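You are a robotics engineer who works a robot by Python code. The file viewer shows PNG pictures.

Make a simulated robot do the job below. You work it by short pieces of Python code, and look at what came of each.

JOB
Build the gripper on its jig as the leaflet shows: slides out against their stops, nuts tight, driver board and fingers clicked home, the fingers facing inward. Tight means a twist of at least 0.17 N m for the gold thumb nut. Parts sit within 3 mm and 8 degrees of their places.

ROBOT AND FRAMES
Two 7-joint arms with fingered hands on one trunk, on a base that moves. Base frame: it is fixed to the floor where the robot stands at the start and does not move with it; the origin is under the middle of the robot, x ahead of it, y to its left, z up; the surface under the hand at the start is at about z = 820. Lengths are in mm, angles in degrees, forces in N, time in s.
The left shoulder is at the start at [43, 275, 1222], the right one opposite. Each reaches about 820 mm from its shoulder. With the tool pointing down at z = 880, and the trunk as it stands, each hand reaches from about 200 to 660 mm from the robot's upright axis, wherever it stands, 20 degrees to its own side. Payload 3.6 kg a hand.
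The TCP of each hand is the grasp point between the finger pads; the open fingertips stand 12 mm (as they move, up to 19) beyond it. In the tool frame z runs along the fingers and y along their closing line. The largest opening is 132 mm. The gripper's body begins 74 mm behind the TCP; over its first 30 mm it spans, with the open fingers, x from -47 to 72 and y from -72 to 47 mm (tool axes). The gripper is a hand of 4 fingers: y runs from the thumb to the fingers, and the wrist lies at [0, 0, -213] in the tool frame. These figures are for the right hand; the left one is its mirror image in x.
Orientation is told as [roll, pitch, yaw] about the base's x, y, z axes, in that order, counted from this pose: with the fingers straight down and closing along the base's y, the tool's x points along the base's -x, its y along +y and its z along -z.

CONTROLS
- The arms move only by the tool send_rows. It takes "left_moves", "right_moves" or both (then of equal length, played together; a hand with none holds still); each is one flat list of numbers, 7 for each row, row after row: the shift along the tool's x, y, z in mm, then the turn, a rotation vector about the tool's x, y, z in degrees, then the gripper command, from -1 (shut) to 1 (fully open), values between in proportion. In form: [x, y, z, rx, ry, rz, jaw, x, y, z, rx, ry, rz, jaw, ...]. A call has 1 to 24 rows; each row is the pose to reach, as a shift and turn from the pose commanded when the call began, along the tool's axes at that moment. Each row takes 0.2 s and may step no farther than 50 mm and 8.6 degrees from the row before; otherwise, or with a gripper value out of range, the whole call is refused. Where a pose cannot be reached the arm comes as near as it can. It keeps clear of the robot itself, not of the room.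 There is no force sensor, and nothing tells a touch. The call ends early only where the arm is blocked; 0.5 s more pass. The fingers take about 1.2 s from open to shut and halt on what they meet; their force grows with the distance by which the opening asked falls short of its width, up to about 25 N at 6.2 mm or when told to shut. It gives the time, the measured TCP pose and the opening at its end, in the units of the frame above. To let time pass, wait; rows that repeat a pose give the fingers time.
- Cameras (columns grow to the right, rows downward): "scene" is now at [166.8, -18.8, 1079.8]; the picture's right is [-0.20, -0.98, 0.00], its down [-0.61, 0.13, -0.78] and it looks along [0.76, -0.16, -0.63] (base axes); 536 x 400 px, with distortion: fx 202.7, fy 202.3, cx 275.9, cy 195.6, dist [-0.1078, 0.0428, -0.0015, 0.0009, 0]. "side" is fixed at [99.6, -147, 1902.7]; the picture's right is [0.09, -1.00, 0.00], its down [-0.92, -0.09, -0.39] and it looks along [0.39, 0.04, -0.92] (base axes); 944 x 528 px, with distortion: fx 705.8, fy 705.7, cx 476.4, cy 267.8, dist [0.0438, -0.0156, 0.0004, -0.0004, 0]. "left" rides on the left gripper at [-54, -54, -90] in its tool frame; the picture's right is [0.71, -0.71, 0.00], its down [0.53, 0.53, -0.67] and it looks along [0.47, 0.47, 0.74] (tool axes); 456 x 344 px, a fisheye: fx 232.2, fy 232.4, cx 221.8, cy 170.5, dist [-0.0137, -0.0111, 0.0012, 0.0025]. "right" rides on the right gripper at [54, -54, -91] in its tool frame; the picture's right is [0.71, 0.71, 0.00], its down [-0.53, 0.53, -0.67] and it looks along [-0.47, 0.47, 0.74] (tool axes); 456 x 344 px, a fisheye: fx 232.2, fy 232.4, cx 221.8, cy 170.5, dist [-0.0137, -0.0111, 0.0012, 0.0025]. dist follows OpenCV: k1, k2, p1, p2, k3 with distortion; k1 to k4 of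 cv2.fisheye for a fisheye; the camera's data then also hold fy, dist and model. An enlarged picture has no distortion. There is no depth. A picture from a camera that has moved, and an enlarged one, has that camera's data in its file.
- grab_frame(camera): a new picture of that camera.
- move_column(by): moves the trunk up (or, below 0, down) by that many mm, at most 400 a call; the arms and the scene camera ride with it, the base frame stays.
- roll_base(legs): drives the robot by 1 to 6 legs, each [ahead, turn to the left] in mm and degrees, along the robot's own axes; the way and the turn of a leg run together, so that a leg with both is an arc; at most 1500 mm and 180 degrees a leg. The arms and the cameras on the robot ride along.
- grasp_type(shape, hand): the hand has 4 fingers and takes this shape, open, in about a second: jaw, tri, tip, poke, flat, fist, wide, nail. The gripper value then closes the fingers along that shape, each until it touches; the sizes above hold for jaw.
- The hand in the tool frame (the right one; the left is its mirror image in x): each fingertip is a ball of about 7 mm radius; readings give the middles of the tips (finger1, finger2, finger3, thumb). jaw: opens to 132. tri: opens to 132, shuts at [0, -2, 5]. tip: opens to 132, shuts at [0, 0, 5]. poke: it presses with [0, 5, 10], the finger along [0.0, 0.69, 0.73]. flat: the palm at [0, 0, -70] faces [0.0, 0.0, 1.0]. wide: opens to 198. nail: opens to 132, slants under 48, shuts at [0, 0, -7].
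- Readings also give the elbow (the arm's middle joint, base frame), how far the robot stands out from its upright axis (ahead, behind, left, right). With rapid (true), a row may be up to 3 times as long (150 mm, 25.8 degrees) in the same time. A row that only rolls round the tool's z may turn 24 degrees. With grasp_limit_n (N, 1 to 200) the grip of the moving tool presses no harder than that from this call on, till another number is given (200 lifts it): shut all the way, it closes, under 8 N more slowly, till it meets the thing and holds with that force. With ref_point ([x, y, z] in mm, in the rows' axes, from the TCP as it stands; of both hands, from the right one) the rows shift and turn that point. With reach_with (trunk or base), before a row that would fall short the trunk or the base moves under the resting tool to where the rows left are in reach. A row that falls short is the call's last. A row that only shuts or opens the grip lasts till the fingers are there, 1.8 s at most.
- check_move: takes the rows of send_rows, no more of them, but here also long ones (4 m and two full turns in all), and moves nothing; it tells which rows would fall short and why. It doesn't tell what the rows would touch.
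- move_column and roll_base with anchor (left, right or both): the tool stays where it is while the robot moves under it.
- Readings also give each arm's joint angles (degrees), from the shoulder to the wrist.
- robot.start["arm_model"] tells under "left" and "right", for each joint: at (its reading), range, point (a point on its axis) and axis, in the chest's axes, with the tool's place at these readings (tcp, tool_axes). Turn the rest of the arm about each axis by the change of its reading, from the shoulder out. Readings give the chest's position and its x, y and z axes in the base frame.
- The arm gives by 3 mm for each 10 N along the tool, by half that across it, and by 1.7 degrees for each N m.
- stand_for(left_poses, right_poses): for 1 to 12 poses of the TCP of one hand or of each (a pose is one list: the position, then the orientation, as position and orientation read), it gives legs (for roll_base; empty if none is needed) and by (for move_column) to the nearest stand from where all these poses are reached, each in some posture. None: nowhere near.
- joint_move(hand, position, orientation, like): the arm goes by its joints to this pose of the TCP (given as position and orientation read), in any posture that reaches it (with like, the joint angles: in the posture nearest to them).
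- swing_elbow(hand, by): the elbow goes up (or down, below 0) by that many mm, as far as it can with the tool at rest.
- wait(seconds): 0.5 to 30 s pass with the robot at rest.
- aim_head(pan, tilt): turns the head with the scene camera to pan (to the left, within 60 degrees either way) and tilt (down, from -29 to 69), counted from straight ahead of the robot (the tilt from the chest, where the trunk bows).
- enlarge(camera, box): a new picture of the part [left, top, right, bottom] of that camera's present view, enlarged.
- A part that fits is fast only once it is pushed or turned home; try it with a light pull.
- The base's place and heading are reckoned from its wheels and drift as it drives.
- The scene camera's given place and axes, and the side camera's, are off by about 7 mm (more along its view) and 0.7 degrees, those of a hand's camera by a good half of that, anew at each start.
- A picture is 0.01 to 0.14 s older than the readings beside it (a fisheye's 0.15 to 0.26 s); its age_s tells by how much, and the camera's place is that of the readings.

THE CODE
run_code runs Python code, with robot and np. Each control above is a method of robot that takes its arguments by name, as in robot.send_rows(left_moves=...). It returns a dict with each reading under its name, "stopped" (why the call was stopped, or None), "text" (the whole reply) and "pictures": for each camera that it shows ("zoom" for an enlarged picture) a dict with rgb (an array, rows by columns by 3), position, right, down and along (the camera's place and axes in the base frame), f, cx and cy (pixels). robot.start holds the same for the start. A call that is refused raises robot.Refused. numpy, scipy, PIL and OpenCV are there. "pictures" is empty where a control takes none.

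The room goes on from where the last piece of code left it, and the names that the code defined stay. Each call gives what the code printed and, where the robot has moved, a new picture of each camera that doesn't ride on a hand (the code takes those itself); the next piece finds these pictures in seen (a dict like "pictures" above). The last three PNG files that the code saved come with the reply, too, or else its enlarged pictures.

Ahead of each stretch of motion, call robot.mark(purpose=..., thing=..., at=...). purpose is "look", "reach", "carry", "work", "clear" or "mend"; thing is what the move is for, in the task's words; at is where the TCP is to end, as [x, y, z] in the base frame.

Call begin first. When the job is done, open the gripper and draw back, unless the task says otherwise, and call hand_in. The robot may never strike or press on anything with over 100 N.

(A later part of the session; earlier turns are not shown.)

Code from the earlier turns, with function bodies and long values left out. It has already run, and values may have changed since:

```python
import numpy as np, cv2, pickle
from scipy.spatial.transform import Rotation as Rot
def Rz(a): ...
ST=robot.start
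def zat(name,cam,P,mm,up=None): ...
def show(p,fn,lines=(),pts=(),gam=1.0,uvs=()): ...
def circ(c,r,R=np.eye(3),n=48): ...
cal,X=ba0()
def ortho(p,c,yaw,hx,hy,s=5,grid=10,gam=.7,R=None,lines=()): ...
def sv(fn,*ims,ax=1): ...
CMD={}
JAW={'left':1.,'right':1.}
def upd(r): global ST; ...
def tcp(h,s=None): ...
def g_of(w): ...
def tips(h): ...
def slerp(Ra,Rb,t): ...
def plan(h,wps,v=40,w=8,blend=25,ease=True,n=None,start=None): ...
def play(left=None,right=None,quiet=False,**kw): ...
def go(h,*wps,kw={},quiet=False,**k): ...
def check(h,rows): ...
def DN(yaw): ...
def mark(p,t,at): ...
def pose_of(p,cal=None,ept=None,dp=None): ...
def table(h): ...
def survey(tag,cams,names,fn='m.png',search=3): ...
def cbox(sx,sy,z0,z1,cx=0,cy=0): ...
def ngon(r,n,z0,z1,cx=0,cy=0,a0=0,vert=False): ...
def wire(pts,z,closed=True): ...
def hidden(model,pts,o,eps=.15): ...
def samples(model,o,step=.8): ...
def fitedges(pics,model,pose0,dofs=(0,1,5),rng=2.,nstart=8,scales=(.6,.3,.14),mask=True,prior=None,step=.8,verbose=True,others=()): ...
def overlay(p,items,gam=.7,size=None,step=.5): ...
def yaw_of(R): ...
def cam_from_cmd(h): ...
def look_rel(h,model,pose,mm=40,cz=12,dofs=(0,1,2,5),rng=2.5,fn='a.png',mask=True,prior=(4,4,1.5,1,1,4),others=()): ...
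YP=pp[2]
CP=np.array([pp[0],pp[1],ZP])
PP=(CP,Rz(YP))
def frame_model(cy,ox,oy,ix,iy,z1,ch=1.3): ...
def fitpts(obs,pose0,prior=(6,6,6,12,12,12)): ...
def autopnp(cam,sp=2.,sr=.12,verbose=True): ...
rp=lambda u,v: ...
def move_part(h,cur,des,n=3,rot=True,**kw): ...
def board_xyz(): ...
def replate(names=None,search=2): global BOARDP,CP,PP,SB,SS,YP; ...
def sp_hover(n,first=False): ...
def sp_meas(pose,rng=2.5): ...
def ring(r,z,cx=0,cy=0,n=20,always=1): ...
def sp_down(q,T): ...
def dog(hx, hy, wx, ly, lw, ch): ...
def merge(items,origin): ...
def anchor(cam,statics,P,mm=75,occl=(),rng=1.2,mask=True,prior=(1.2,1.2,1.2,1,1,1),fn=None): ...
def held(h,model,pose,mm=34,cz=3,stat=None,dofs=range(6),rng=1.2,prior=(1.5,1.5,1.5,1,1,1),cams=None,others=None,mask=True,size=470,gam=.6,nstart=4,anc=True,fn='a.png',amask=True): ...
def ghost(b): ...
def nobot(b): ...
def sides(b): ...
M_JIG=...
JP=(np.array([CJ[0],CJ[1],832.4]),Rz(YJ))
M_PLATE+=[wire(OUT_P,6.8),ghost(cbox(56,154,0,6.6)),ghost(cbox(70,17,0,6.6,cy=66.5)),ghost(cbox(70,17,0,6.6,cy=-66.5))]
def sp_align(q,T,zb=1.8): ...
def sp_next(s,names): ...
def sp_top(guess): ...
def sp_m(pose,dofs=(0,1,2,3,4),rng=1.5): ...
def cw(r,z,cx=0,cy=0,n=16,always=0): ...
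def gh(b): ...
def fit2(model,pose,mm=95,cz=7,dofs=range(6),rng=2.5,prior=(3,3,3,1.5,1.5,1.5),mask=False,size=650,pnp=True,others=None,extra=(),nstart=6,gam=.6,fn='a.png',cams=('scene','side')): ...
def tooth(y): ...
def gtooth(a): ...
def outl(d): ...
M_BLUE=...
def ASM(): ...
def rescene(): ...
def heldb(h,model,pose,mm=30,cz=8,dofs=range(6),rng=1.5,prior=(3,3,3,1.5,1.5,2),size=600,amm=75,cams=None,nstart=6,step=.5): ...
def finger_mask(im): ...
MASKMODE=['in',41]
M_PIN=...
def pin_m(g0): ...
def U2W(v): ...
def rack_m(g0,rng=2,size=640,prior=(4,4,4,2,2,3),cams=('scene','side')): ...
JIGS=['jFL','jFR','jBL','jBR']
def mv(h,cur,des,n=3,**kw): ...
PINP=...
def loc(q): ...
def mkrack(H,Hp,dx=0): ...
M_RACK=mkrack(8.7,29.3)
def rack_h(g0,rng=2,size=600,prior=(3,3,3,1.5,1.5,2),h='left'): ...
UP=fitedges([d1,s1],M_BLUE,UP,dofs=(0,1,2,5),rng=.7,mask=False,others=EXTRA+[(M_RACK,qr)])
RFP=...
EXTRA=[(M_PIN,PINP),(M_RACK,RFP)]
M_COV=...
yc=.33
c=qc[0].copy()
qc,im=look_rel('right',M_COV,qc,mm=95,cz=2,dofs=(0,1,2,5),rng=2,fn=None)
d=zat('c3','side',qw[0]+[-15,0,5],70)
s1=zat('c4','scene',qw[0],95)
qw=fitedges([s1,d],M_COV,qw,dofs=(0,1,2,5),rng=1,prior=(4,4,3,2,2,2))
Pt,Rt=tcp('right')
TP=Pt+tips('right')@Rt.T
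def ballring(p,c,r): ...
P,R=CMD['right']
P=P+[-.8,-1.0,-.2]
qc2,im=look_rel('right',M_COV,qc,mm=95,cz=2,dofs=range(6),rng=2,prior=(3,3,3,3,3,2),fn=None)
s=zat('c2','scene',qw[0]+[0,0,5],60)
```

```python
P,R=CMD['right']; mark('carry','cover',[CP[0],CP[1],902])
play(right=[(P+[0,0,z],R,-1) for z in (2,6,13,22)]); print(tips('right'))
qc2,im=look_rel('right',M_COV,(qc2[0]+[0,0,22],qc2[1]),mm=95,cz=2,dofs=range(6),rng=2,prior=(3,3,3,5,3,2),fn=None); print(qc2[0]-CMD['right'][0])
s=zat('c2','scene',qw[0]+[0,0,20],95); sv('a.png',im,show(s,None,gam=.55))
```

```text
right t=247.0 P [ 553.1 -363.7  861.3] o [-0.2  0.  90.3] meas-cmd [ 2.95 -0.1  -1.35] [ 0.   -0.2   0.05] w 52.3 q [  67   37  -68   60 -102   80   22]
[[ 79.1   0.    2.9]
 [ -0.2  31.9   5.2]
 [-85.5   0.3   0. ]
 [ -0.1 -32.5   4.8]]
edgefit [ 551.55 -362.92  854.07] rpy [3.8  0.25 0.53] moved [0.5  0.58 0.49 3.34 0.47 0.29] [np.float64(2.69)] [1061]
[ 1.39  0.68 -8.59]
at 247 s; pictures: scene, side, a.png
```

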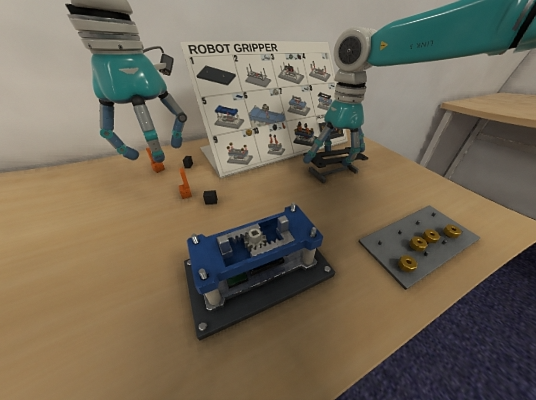

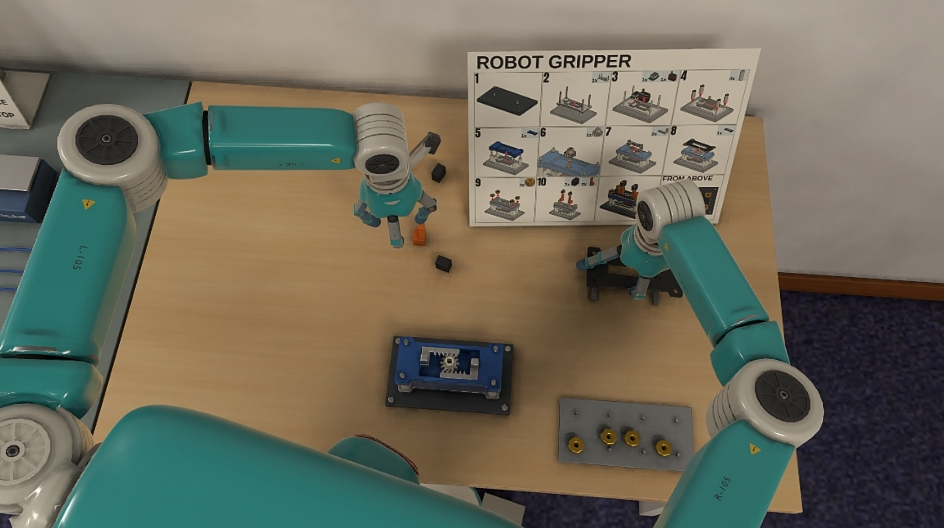

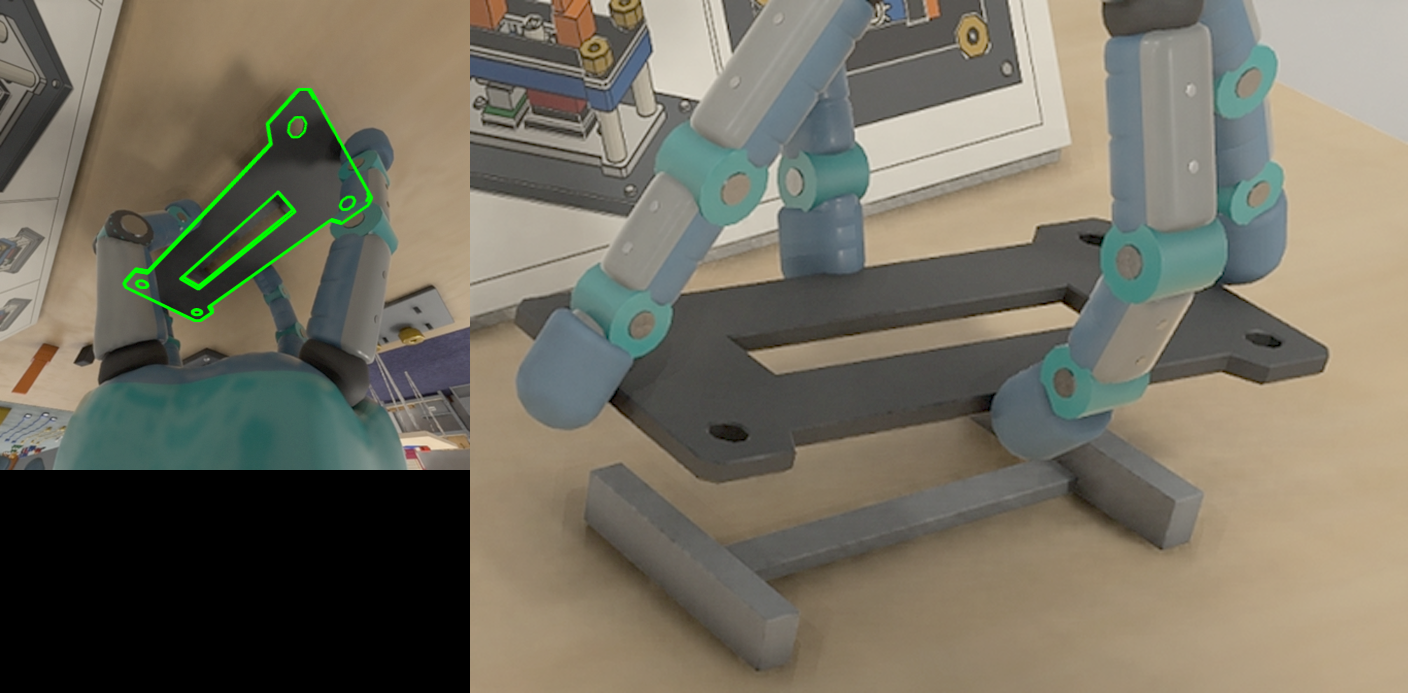

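```python
P,R=CMD['right']; Rd=Rz(YP); Q=Rd@qc2[1].T; Rn=Q@R; off=Q@(qc2[0]-P); Pn=np.r_[CP[:2],922]-off-[2,0,0]
go('right',([530,-335,930],slerp(R,Rn,.4)),([Pn[0]+8,Pn[1]-12,946],Rn),(Pn,Rn),v=32,blend=30); print(tips('right'))
MASKMODE[:]=['in',21]
def cov_m(g0,rng=2.5,size=640,prior=(4,4,4,3,2,2),cams=('scene','side')):
    survey('s',['scene'],JIGS,search=1.5,fn=None); autopnp('scene')
    Ps=[zat('k_'+k,k,g0[0],105 if k=='scene' else 135) for k in cams]
    q=fitedges(Ps,M_COV,g0,dofs=range(6),rng=rng,prior=prior,others=ASM(),step=.8,nstart=10)
    ims=[overlay(p,[(M_COV,q),(merge(ASM(),CP),(CP,np.eye(3)))],gam=.6,size=size,step=1) for p in Ps]
    w=int(size*1.4); sv('a.png',*[i[:,max(0,(i.shape[1]-w)//2):(i.shape[1]+w)//2] for i in ims])
    print('local',Rz(YP).T@(q[0]-np.r_[CP[:2],0]),'rot',Rot.from_matrix(Rz(YP).T@q[1]).as_euler('xyz',degrees=True)); return q
qv=cov_m((tcp('right')[0]+off,Rd))
```

```text
right t=250.3 P [365.9 -88.5 929.5] o [-0.4  4.  91. ] meas-cmd [ 4.43 -0.06 -1.11] [-0.2  -0.14 -0.07] w 52.3 q [  73   21  -72  109 -106   98   86]
[[ 79.1   0.    2.9]
 [ -0.2  31.9   5.2]
 [-85.5   0.3   0. ]
 [  0.5 -32.2   4.1]]
pnp scene dp [-0.04  0.03  0.07  0.    0.   -0.01] +- [0.23 0.24 0.26] used {'jFL': 0.3, 'jFR': 0.4, 'jBR': 0.6}
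edgefit [364.98 -89.34 921.87] rpy [ 0.11 -0.47  1.19] moved [-2.35 -0.97  0.97  0.12 -0.46 -0.17] [np.float64(3.88), np.float64(2.2)] [1233, 1213]
local [  0.05  -1.03 921.87] rot [ 0.11 -0.47 -0.17]
at 250 s; pictures: scene, side, a.png
```

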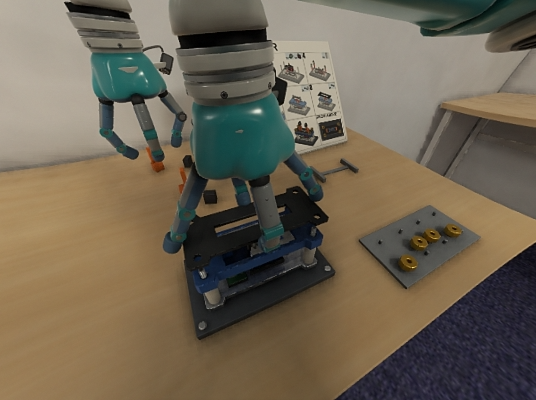

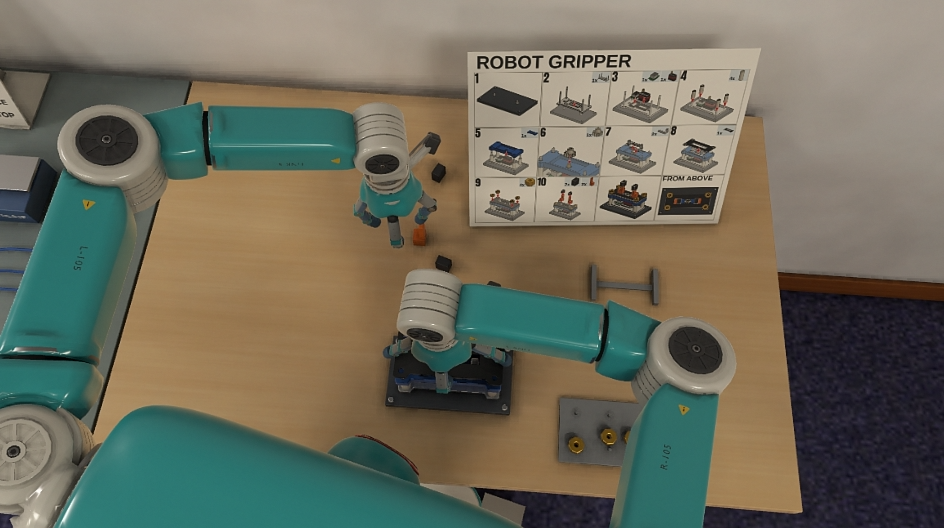

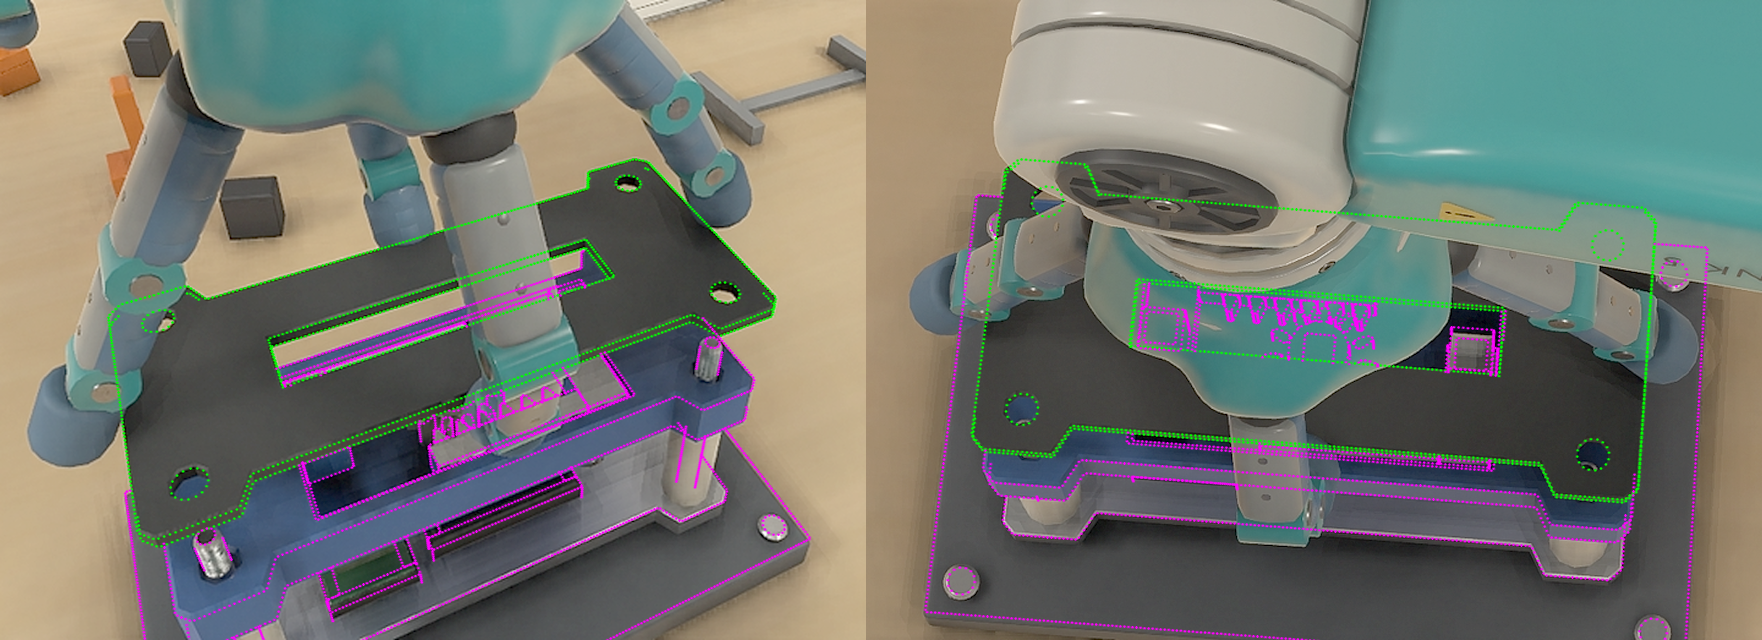

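```python
des=(np.r_[CP[:2]+[0,-.2],914.8],Rd); mv('right',(qv[0],slerp(Rd,qv[1],.7)),des,n=3)
qv=cov_m(des,rng=1.5); e=np.r_[CP[:2]+[0,-.1]-qv[0][:2],0]
if np.linalg.norm(e)<1.8:
    P,R=CMD['right']; dz=qv[0][2]-907.6
    play(right=[(P+.8*e-[0,0,z],R,-1) for z in (1,dz*.55,dz)])
    qv=cov_m((np.r_[CP[:2],907.6],Rd),rng=1.5)
```

```text
right t=251.2 P [364.3 -88.8 922. ] o [-0.3  4.  91.1] meas-cmd [ 2.86 -1.2  -1.53] [-0.11 -0.36 -0.09] w 52.3 q [  72   21  -73  109 -107   97   86]
pnp scene dp [-0.08  0.05  0.04  0.    0.    0.  ] +- [0.24 0.24 0.29] used {'jFL': 0.1, 'jFR': 0.1}
edgefit [363.99 -88.05 915.1 ] rpy [ 0.2  -0.49  1.27] moved [-0.91  0.46  0.3   0.21 -0.48 -0.09] [np.float64(3.39), np.float64(2.31)] [1237, 1217]
local [ -0.9    0.28 915.1 ] rot [ 0.2  -0.49 -0.09]
right t=252.1 P [365.4 -86.8 915.8] o [-0.4  4.  91. ] meas-cmd [ 3.24  1.09 -0.23] [-0.11 -0.46 -0.19] w 52.3 q [  72   21  -74  108 -108   96   86]
pnp scene dp [-0.06  0.05  0.05  0.    0.    0.  ] +- [0.24 0.24 0.29] used {'jFL': 0.1, 'jFR': 0.1}
edgefit [364.6  -87.66 907.53] rpy [ 0.15 -0.55  1.23] moved [-0.31  0.65 -0.07  0.16 -0.55 -0.13] [np.float64(3.34), np.float64(2.39)] [1208, 1223]
local [ -0.29   0.66 907.53] rot [ 0.15 -0.55 -0.13]
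at 252 s; pictures: scene, side, a.png
```

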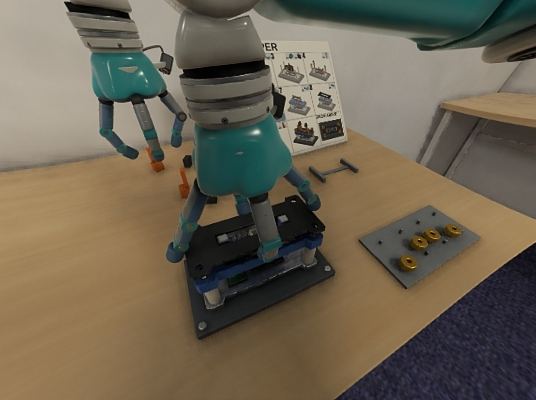

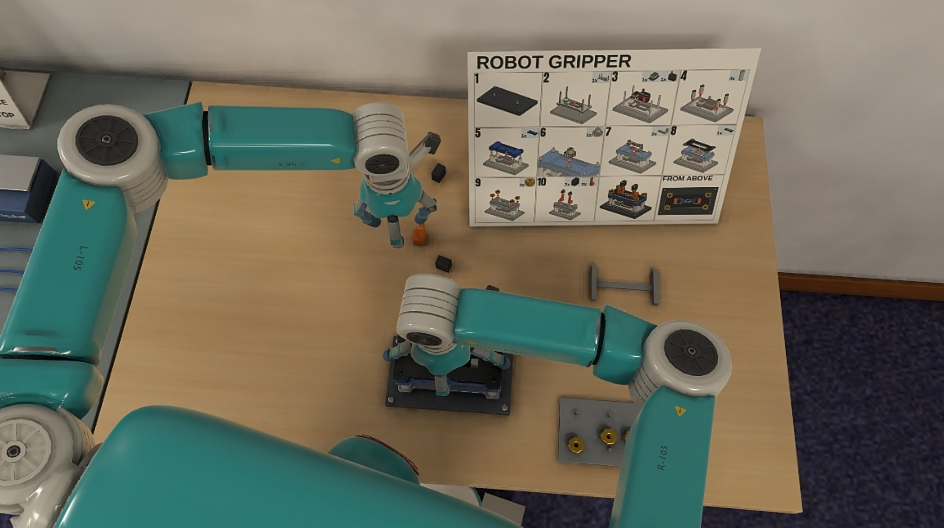

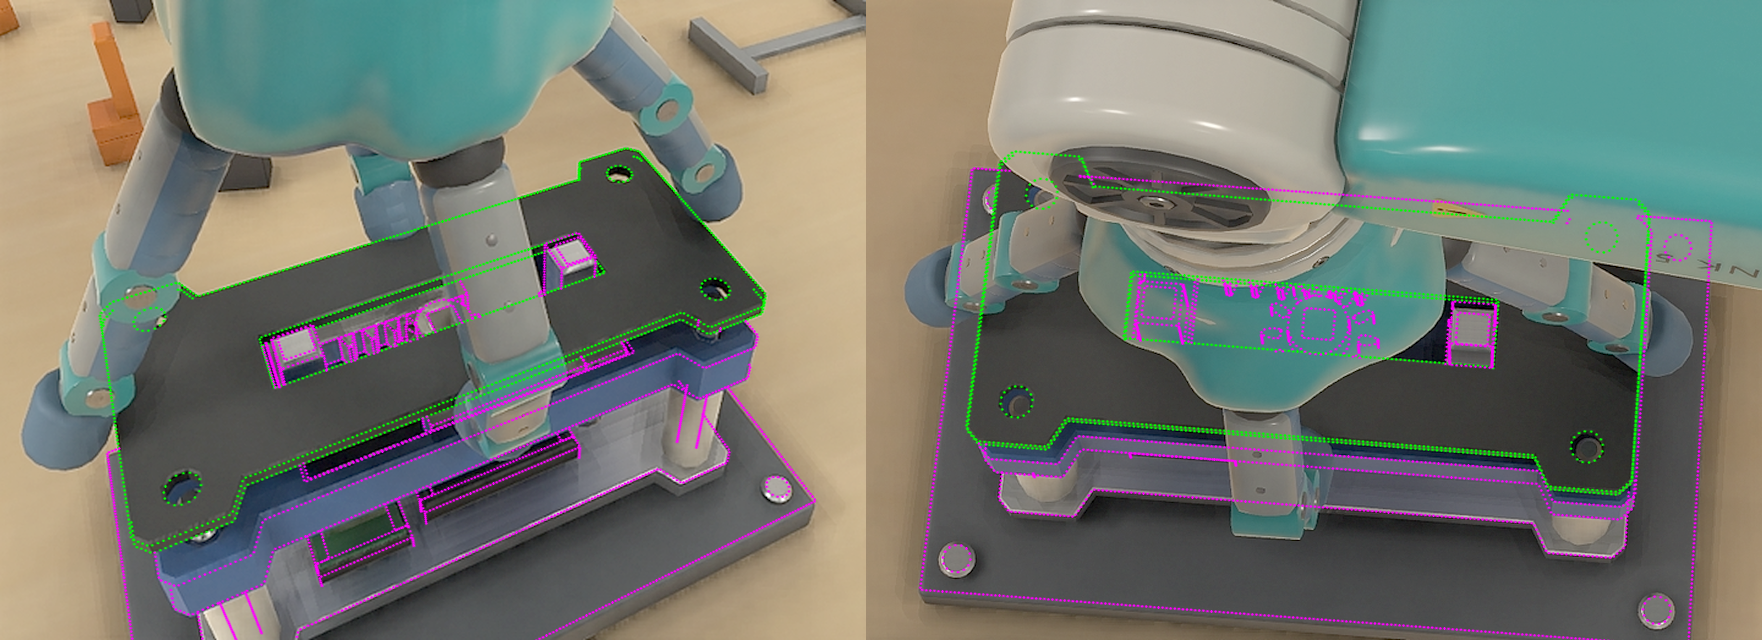

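```python
P,R=CMD['right']; e=np.array([.3,-.6,0]); dz=qv[0][2]-895.8
play(right=[(P+e-[0,0,z],Rz(.1)@R,-1) for z in (.5,2,4,7,dz-1.2,dz)]); print(tips('right'))
qv=cov_m((np.r_[CP[:2],896],Rd),rng=1.5)
```

```text
right t=253.6 P [366.6 -87.6 905.1] o [-0.4  4.  91.1] meas-cmd [4.14 0.89 0.8 ] [-0.11 -0.46 -0.19] w 52.3 q [  71   20  -75  107 -109   96   85]
[[ 79.1   0.    2.9]
 [ -0.2  31.9   5.2]
 [-85.5   0.3   0. ]
 [  0.5 -32.2   4.1]]
pnp scene dp [-0.16  0.08  0.2   0.02 -0.01 -0.  ] +- [0.23 0.24 0.26] used {'jFL': 0.7, 'jFR': 0.4, 'jBL': 1.0}
edgefit [364.17 -88.7  897.45] rpy [ 1.03 -1.55  1.89] moved [-0.74 -0.39  1.45  1.07 -1.52  0.55] [np.float64(3.0), np.float64(2.05)] [1125, 1237]
local [ -0.75  -0.37 897.45] rot [ 1.03 -1.55  0.54]
at 254 s; pictures: scene, side, a.png
```

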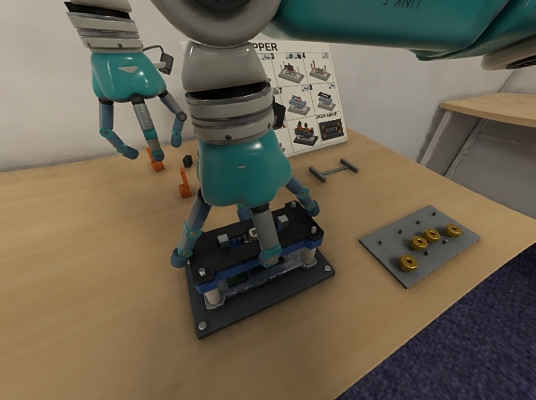

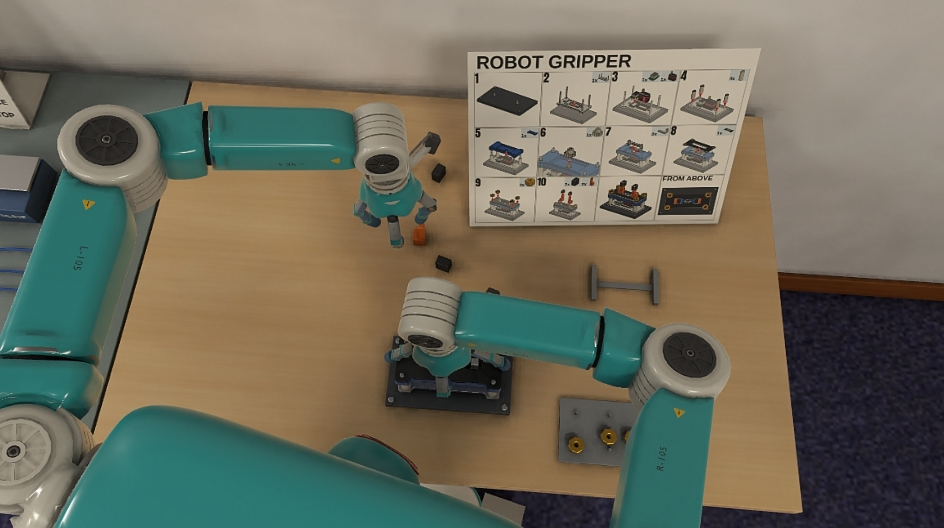

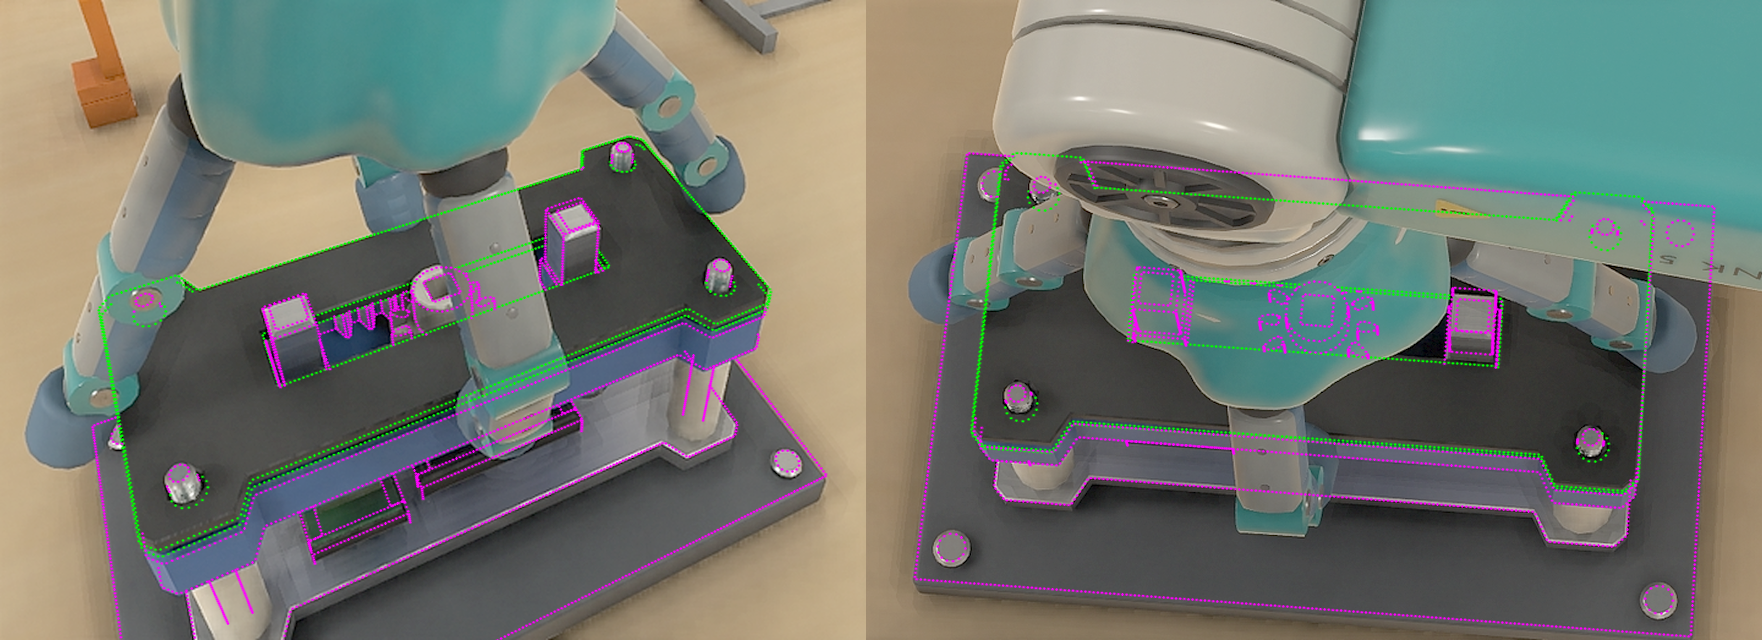

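```python
P,R=CMD['right']; mark('clear','cover',P+[0,0,45])
play(right=[(P,R,g_of(72))],grasp_limit_n=200,quiet=True)
S=X['n1']; mark('reach','thumb nut',[S[0],S[1],842])
go('right',(P+[0,0,40],DN(91),g_of(76)),([345,-170,962],DN(105)),v=40,blend=20,quiet=True)
upd(robot.grasp_type(shape='jaw',hand='right')); JAW['right']=1
rows=plan('right',[([S[0]+10,S[1]+10,930],DN(136),g_of(50)),([S[0],S[1],872],None,g_of(42))],v=40,blend=25); check('right',rows)
play(right=rows); print(tips('right'))
replate(); MASKMODE[0]='all'
qv=cov_m((np.r_[CP[:2],893.6],Rd),rng=1.5)
cam_from_cmd('right'); a=zat('n1','right',S-[0,0,5],40); b=zat('n2','scene',S+[5,-20,0],60)
sv('b.png',show(a,None,gam=.6),show(b,None,gam=.6))
```

```text
right 7 rows: every row is in reach
right t=259.5 P [ 276.  -286.3  872.7] o [ -0.2   0.  136. ] meas-cmd [ 0.07 -1.42  0.7 ] [ 0.14 -0.14 -0.  ] w 46.5 q [  52   63  -74  136 -116   82   26]
[[ 27.3  -0.2   4.8]
 [ -0.2  27.    5. ]
 [-26.9   1.5   4.4]
 [  0.6 -33.    5.4]]
plate [365.02 -88.25   1.36] was [364.9  -88.31] 1.36 res [0.11 0.07 0.07 0.01 0.08 0.1  0.26 0.36]
pnp scene dp [-0.12  0.09  0.06 -0.    0.01  0.01] +- [0.23 0.24 0.26] used {'jFL': 0.1, 'jFR': 0.2, 'jBL': 0.3}
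edgefit [365.8  -88.6  895.09] rpy [ 0.03 -0.51  1.4 ] moved [ 0.78 -0.35  1.49  0.04 -0.51  0.05] [np.float64(4.85), np.float64(2.89)] [711, 1057]
local [  0.77  -0.37 895.09] rot [ 0.03 -0.51  0.04]
at 259 s; pictures: scene, side, m.png, a.png, b.png
```

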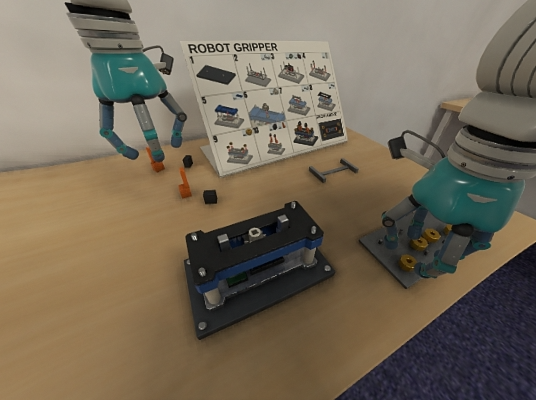

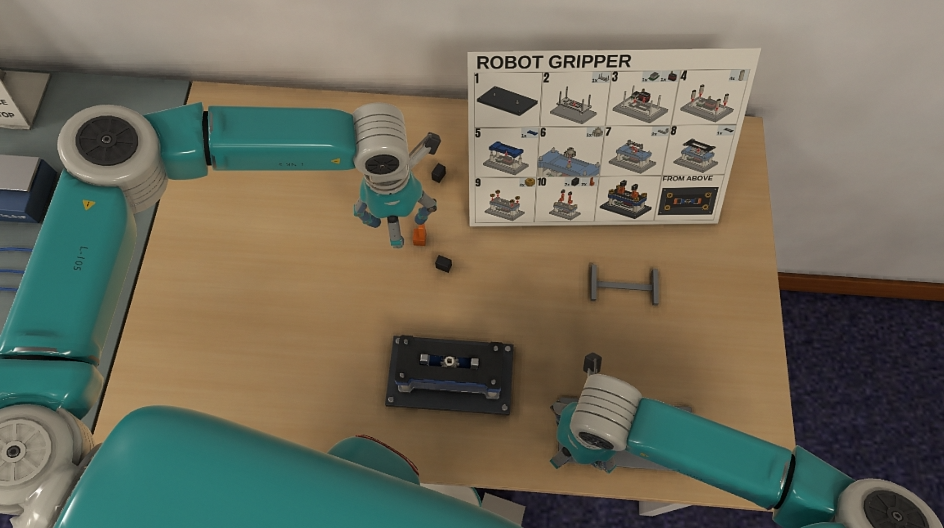

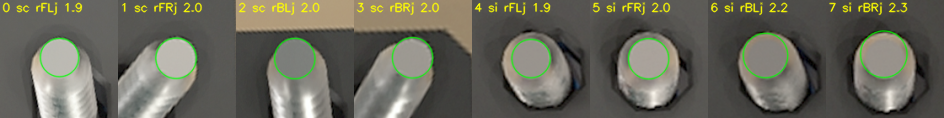

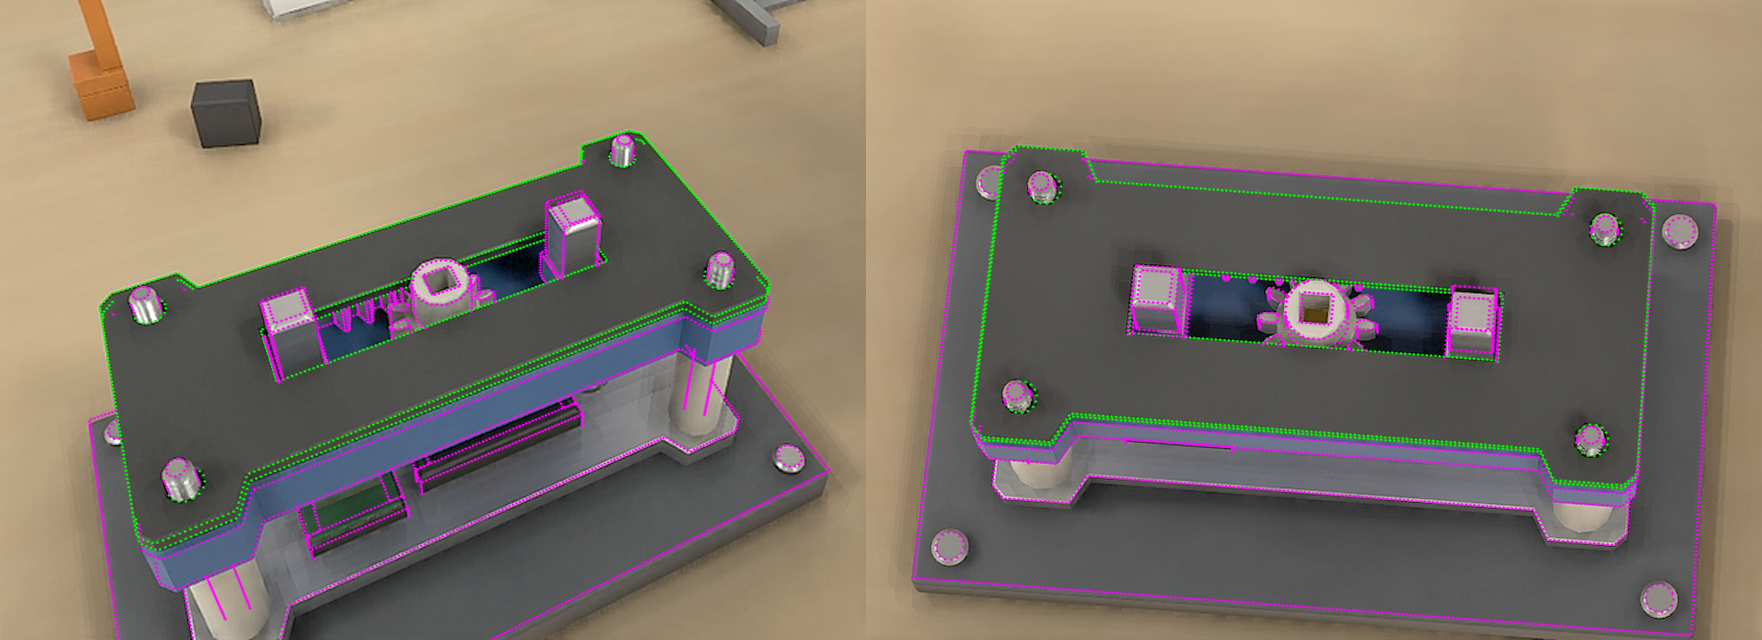

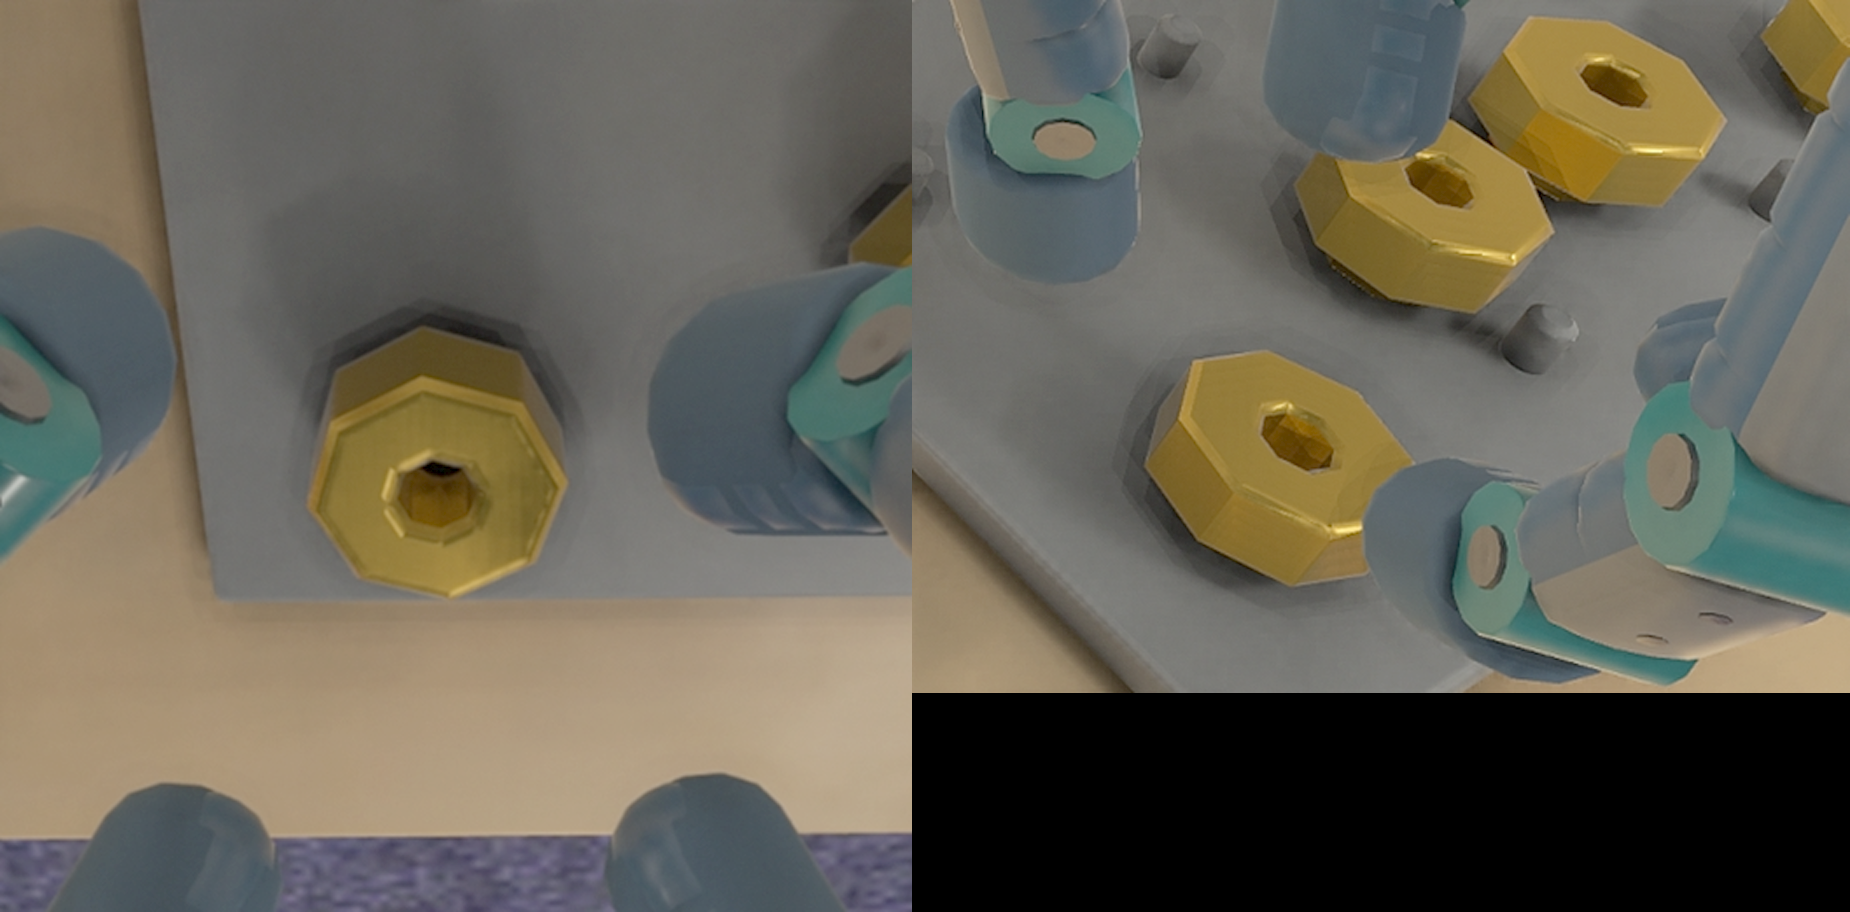

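```python
a=zat('z1','scene',CP+Rz(YP)@[-28,60,60],28); b=zat('z2','scene',CP+Rz(YP)@[-28,-60,60],32)
sv('b.png',show(a,None,gam=.55),show(b,None,gam=.55))
def mknut(R=12.9,z0=4.6,H=15.0): return [ngon(R,8,z0+.5,H-.7,a0=22.5,vert=True),gh(ngon(7,12,0,z0)),gh(ngon(R-.9,8,H-1,H,a0=22.5)),wire(np.c_[3.5*np.cos(np.radians(22.5+45*np.arange(8))),3.5*np.sin(np.radians(22.5+45*np.arange(8)))],H-.7)]
a=zat('n1','right',S-[0,0,5],28); b=zat('n2','scene',S,32)
sv('a.png',ortho(a,[S[0],S[1],839.2],0,18,18,s=16,grid=2),ortho(b,[S[0],S[1],839.2],0,18,18,s=16,grid=2),show(b,None,gam=.6))
```

```text
at 259 s; pictures: b.png
```

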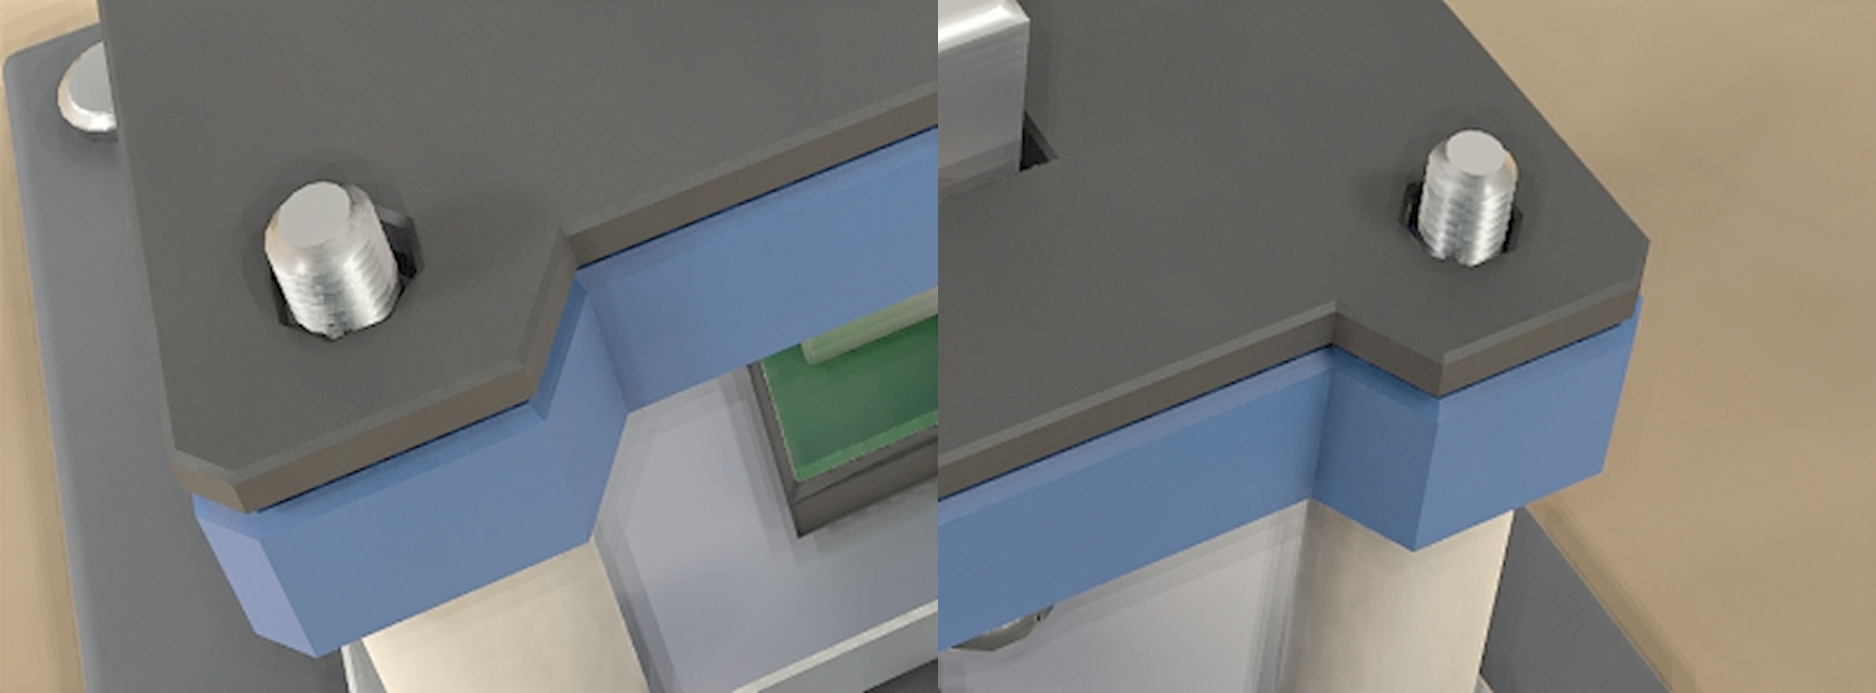

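View /workdir/runs/start0/a.png

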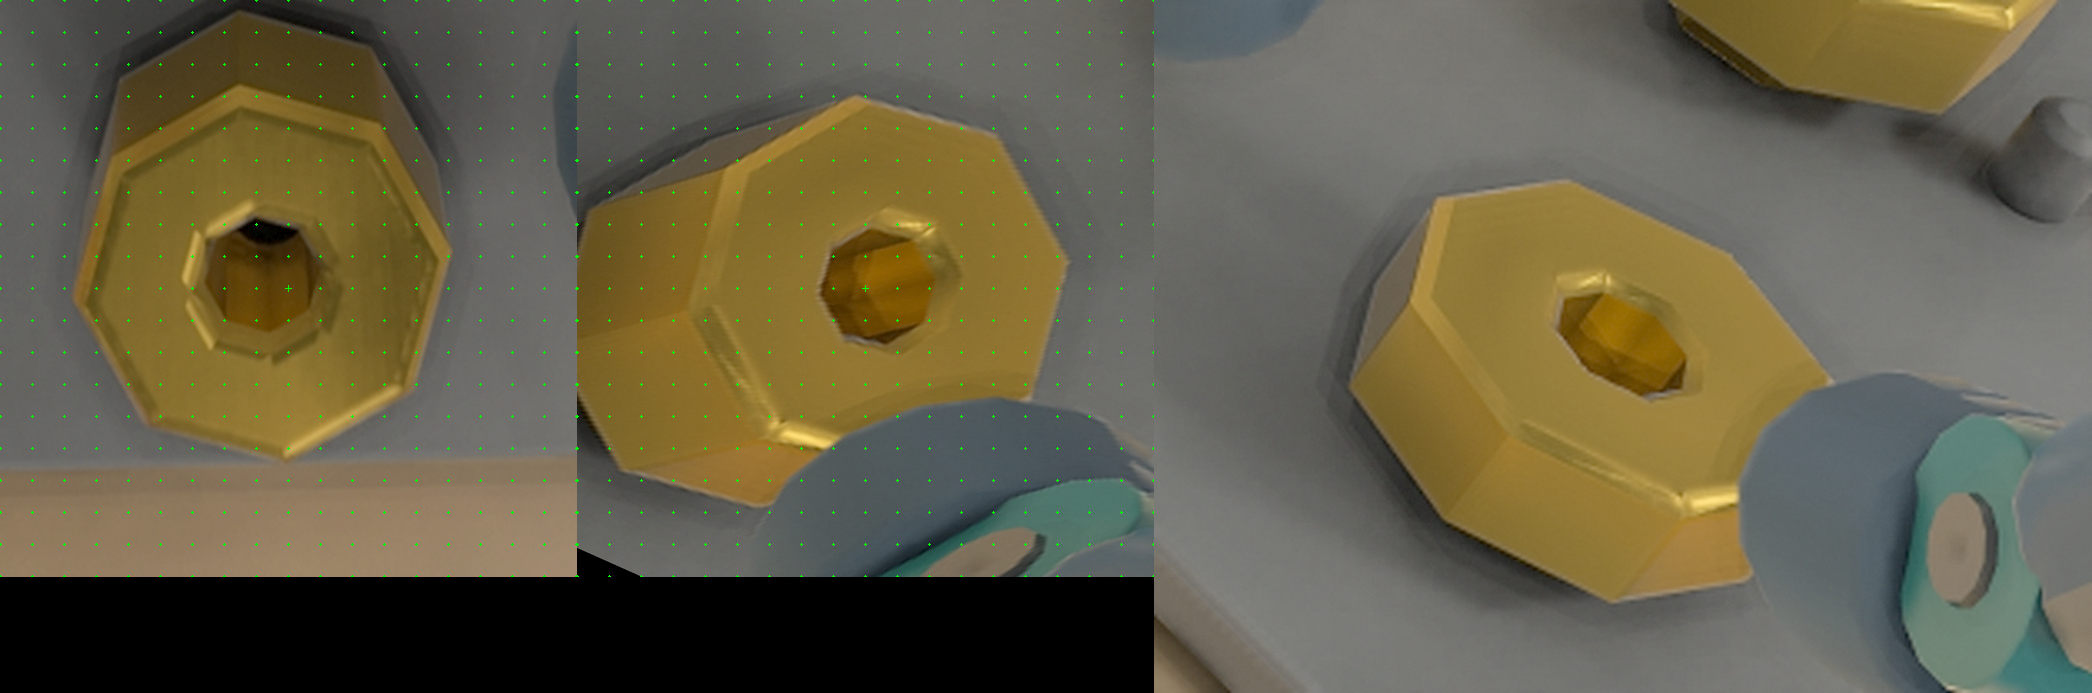

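```python
COVP=(np.r_[qv[0][:2],894.8],Rz(yaw_of(qv[1])))
M_POSTS=[cbox(10,10,897,911),wire([(3.7,3.7),(-3.7,3.7),(-3.7,-3.7),(3.7,-3.7)],912.3)]
def ASM(): return [(M_JIG,JP),(M_PLATE,PP),(M_BLUE,UP),(M_COV,COVP)]+EXTRA
EXTRA=[(M_PIN,PINP),(M_RACK,RFP),(M_RACK,(np.array([365.8,-125.4,883.2]),Rz(1.3)))]
o8=np.radians(22.5+45*np.arange(8)); O8=np.c_[np.cos(o8),np.sin(o8)]
M_NUT=[ngon(11.9,8,3.7,13.3,a0=22.5,vert=True),gh(ngon(7,12,0,3.7)),gh(ngon(11.0,8,13,14,a0=22.5)),wire(3.7*O8,14.05)]
def nut_look(c,yaw,rng=2.5,fn='a.png'):
    MASKMODE[0]='all'; best=None
    q,im=look_rel('right',M_NUT,(c,Rz(yaw)),mm=30,cz=9,dofs=(0,1,2,5),rng=rng,prior=(4,4,1.5,1,1,20),fn=fn); return q,im
qn,im=nut_look(np.r_[S[:2]+[.9,1.5],825.9],29.5,fn=None)
def nut_grab(qn,yaw,lift=(3,9,18,32)):
    c=qn[0]; mark('reach','thumb nut',c+[0,0,15.2])
    go('right',(c+[0,0,15.2],DN(yaw),g_of(33)),v=12,w=9.9 if 0 else 8,quiet=True)
    play(right=[(*CMD['right'],g_of(14))]*2,grasp_limit_n=200); print(tips('right'))
    if not 16<ST['right_grip_width']<24: print('bad grip'); return False
    P,R=CMD['right']; play(right=[(P+[0,0,z],R,JAW['right']) for z in lift],quiet=True); print(ST['right_grip_width']); return True
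yh=yaw_of(qn[1])+135
ok=nut_grab(qn,yh)
qn2,im2=look_rel('right',M_NUT,(qn[0]+[0,0,32],qn[1]),mm=30,cz=9,dofs=range(6),rng=1.5,prior=(3,3,1.5,2,2,5),fn=None); print(qn2[0]-CMD['right'][0])
sv('a.png',im,im2)
```

```text
edgefit [ 276.37 -283.22  824.89] rpy [ 0.   0.  29.6] moved [-0.46  0.16 -1.01  0.    0.    0.1 ] [np.float64(3.39)] [218]
right t=262.3 P [ 279.1 -283.5  838.9] o [  0.    0.  164.7] meas-cmd [ 2.73 -0.28 -1.19] [0.  0.  0.1] w 20.8 q [  53   60  -80  132 -120   78   -2]
[[ 13.   -0.1   3.1]
 [  0.5  15.5   5.4]
 [-17.   -0.3   4.5]
 [  0.9 -13.    4.2]]
20.7
edgefit [ 273.94 -283.5   860.34] rpy [-0.06  1.62 28.75] moved [-2.43 -0.28  3.45 -0.85  1.39 -0.85] [np.float64(4.22)] [87]
[ -2.43  -0.28 -11.75]
at 264 s; pictures: scene, side, a.png
```

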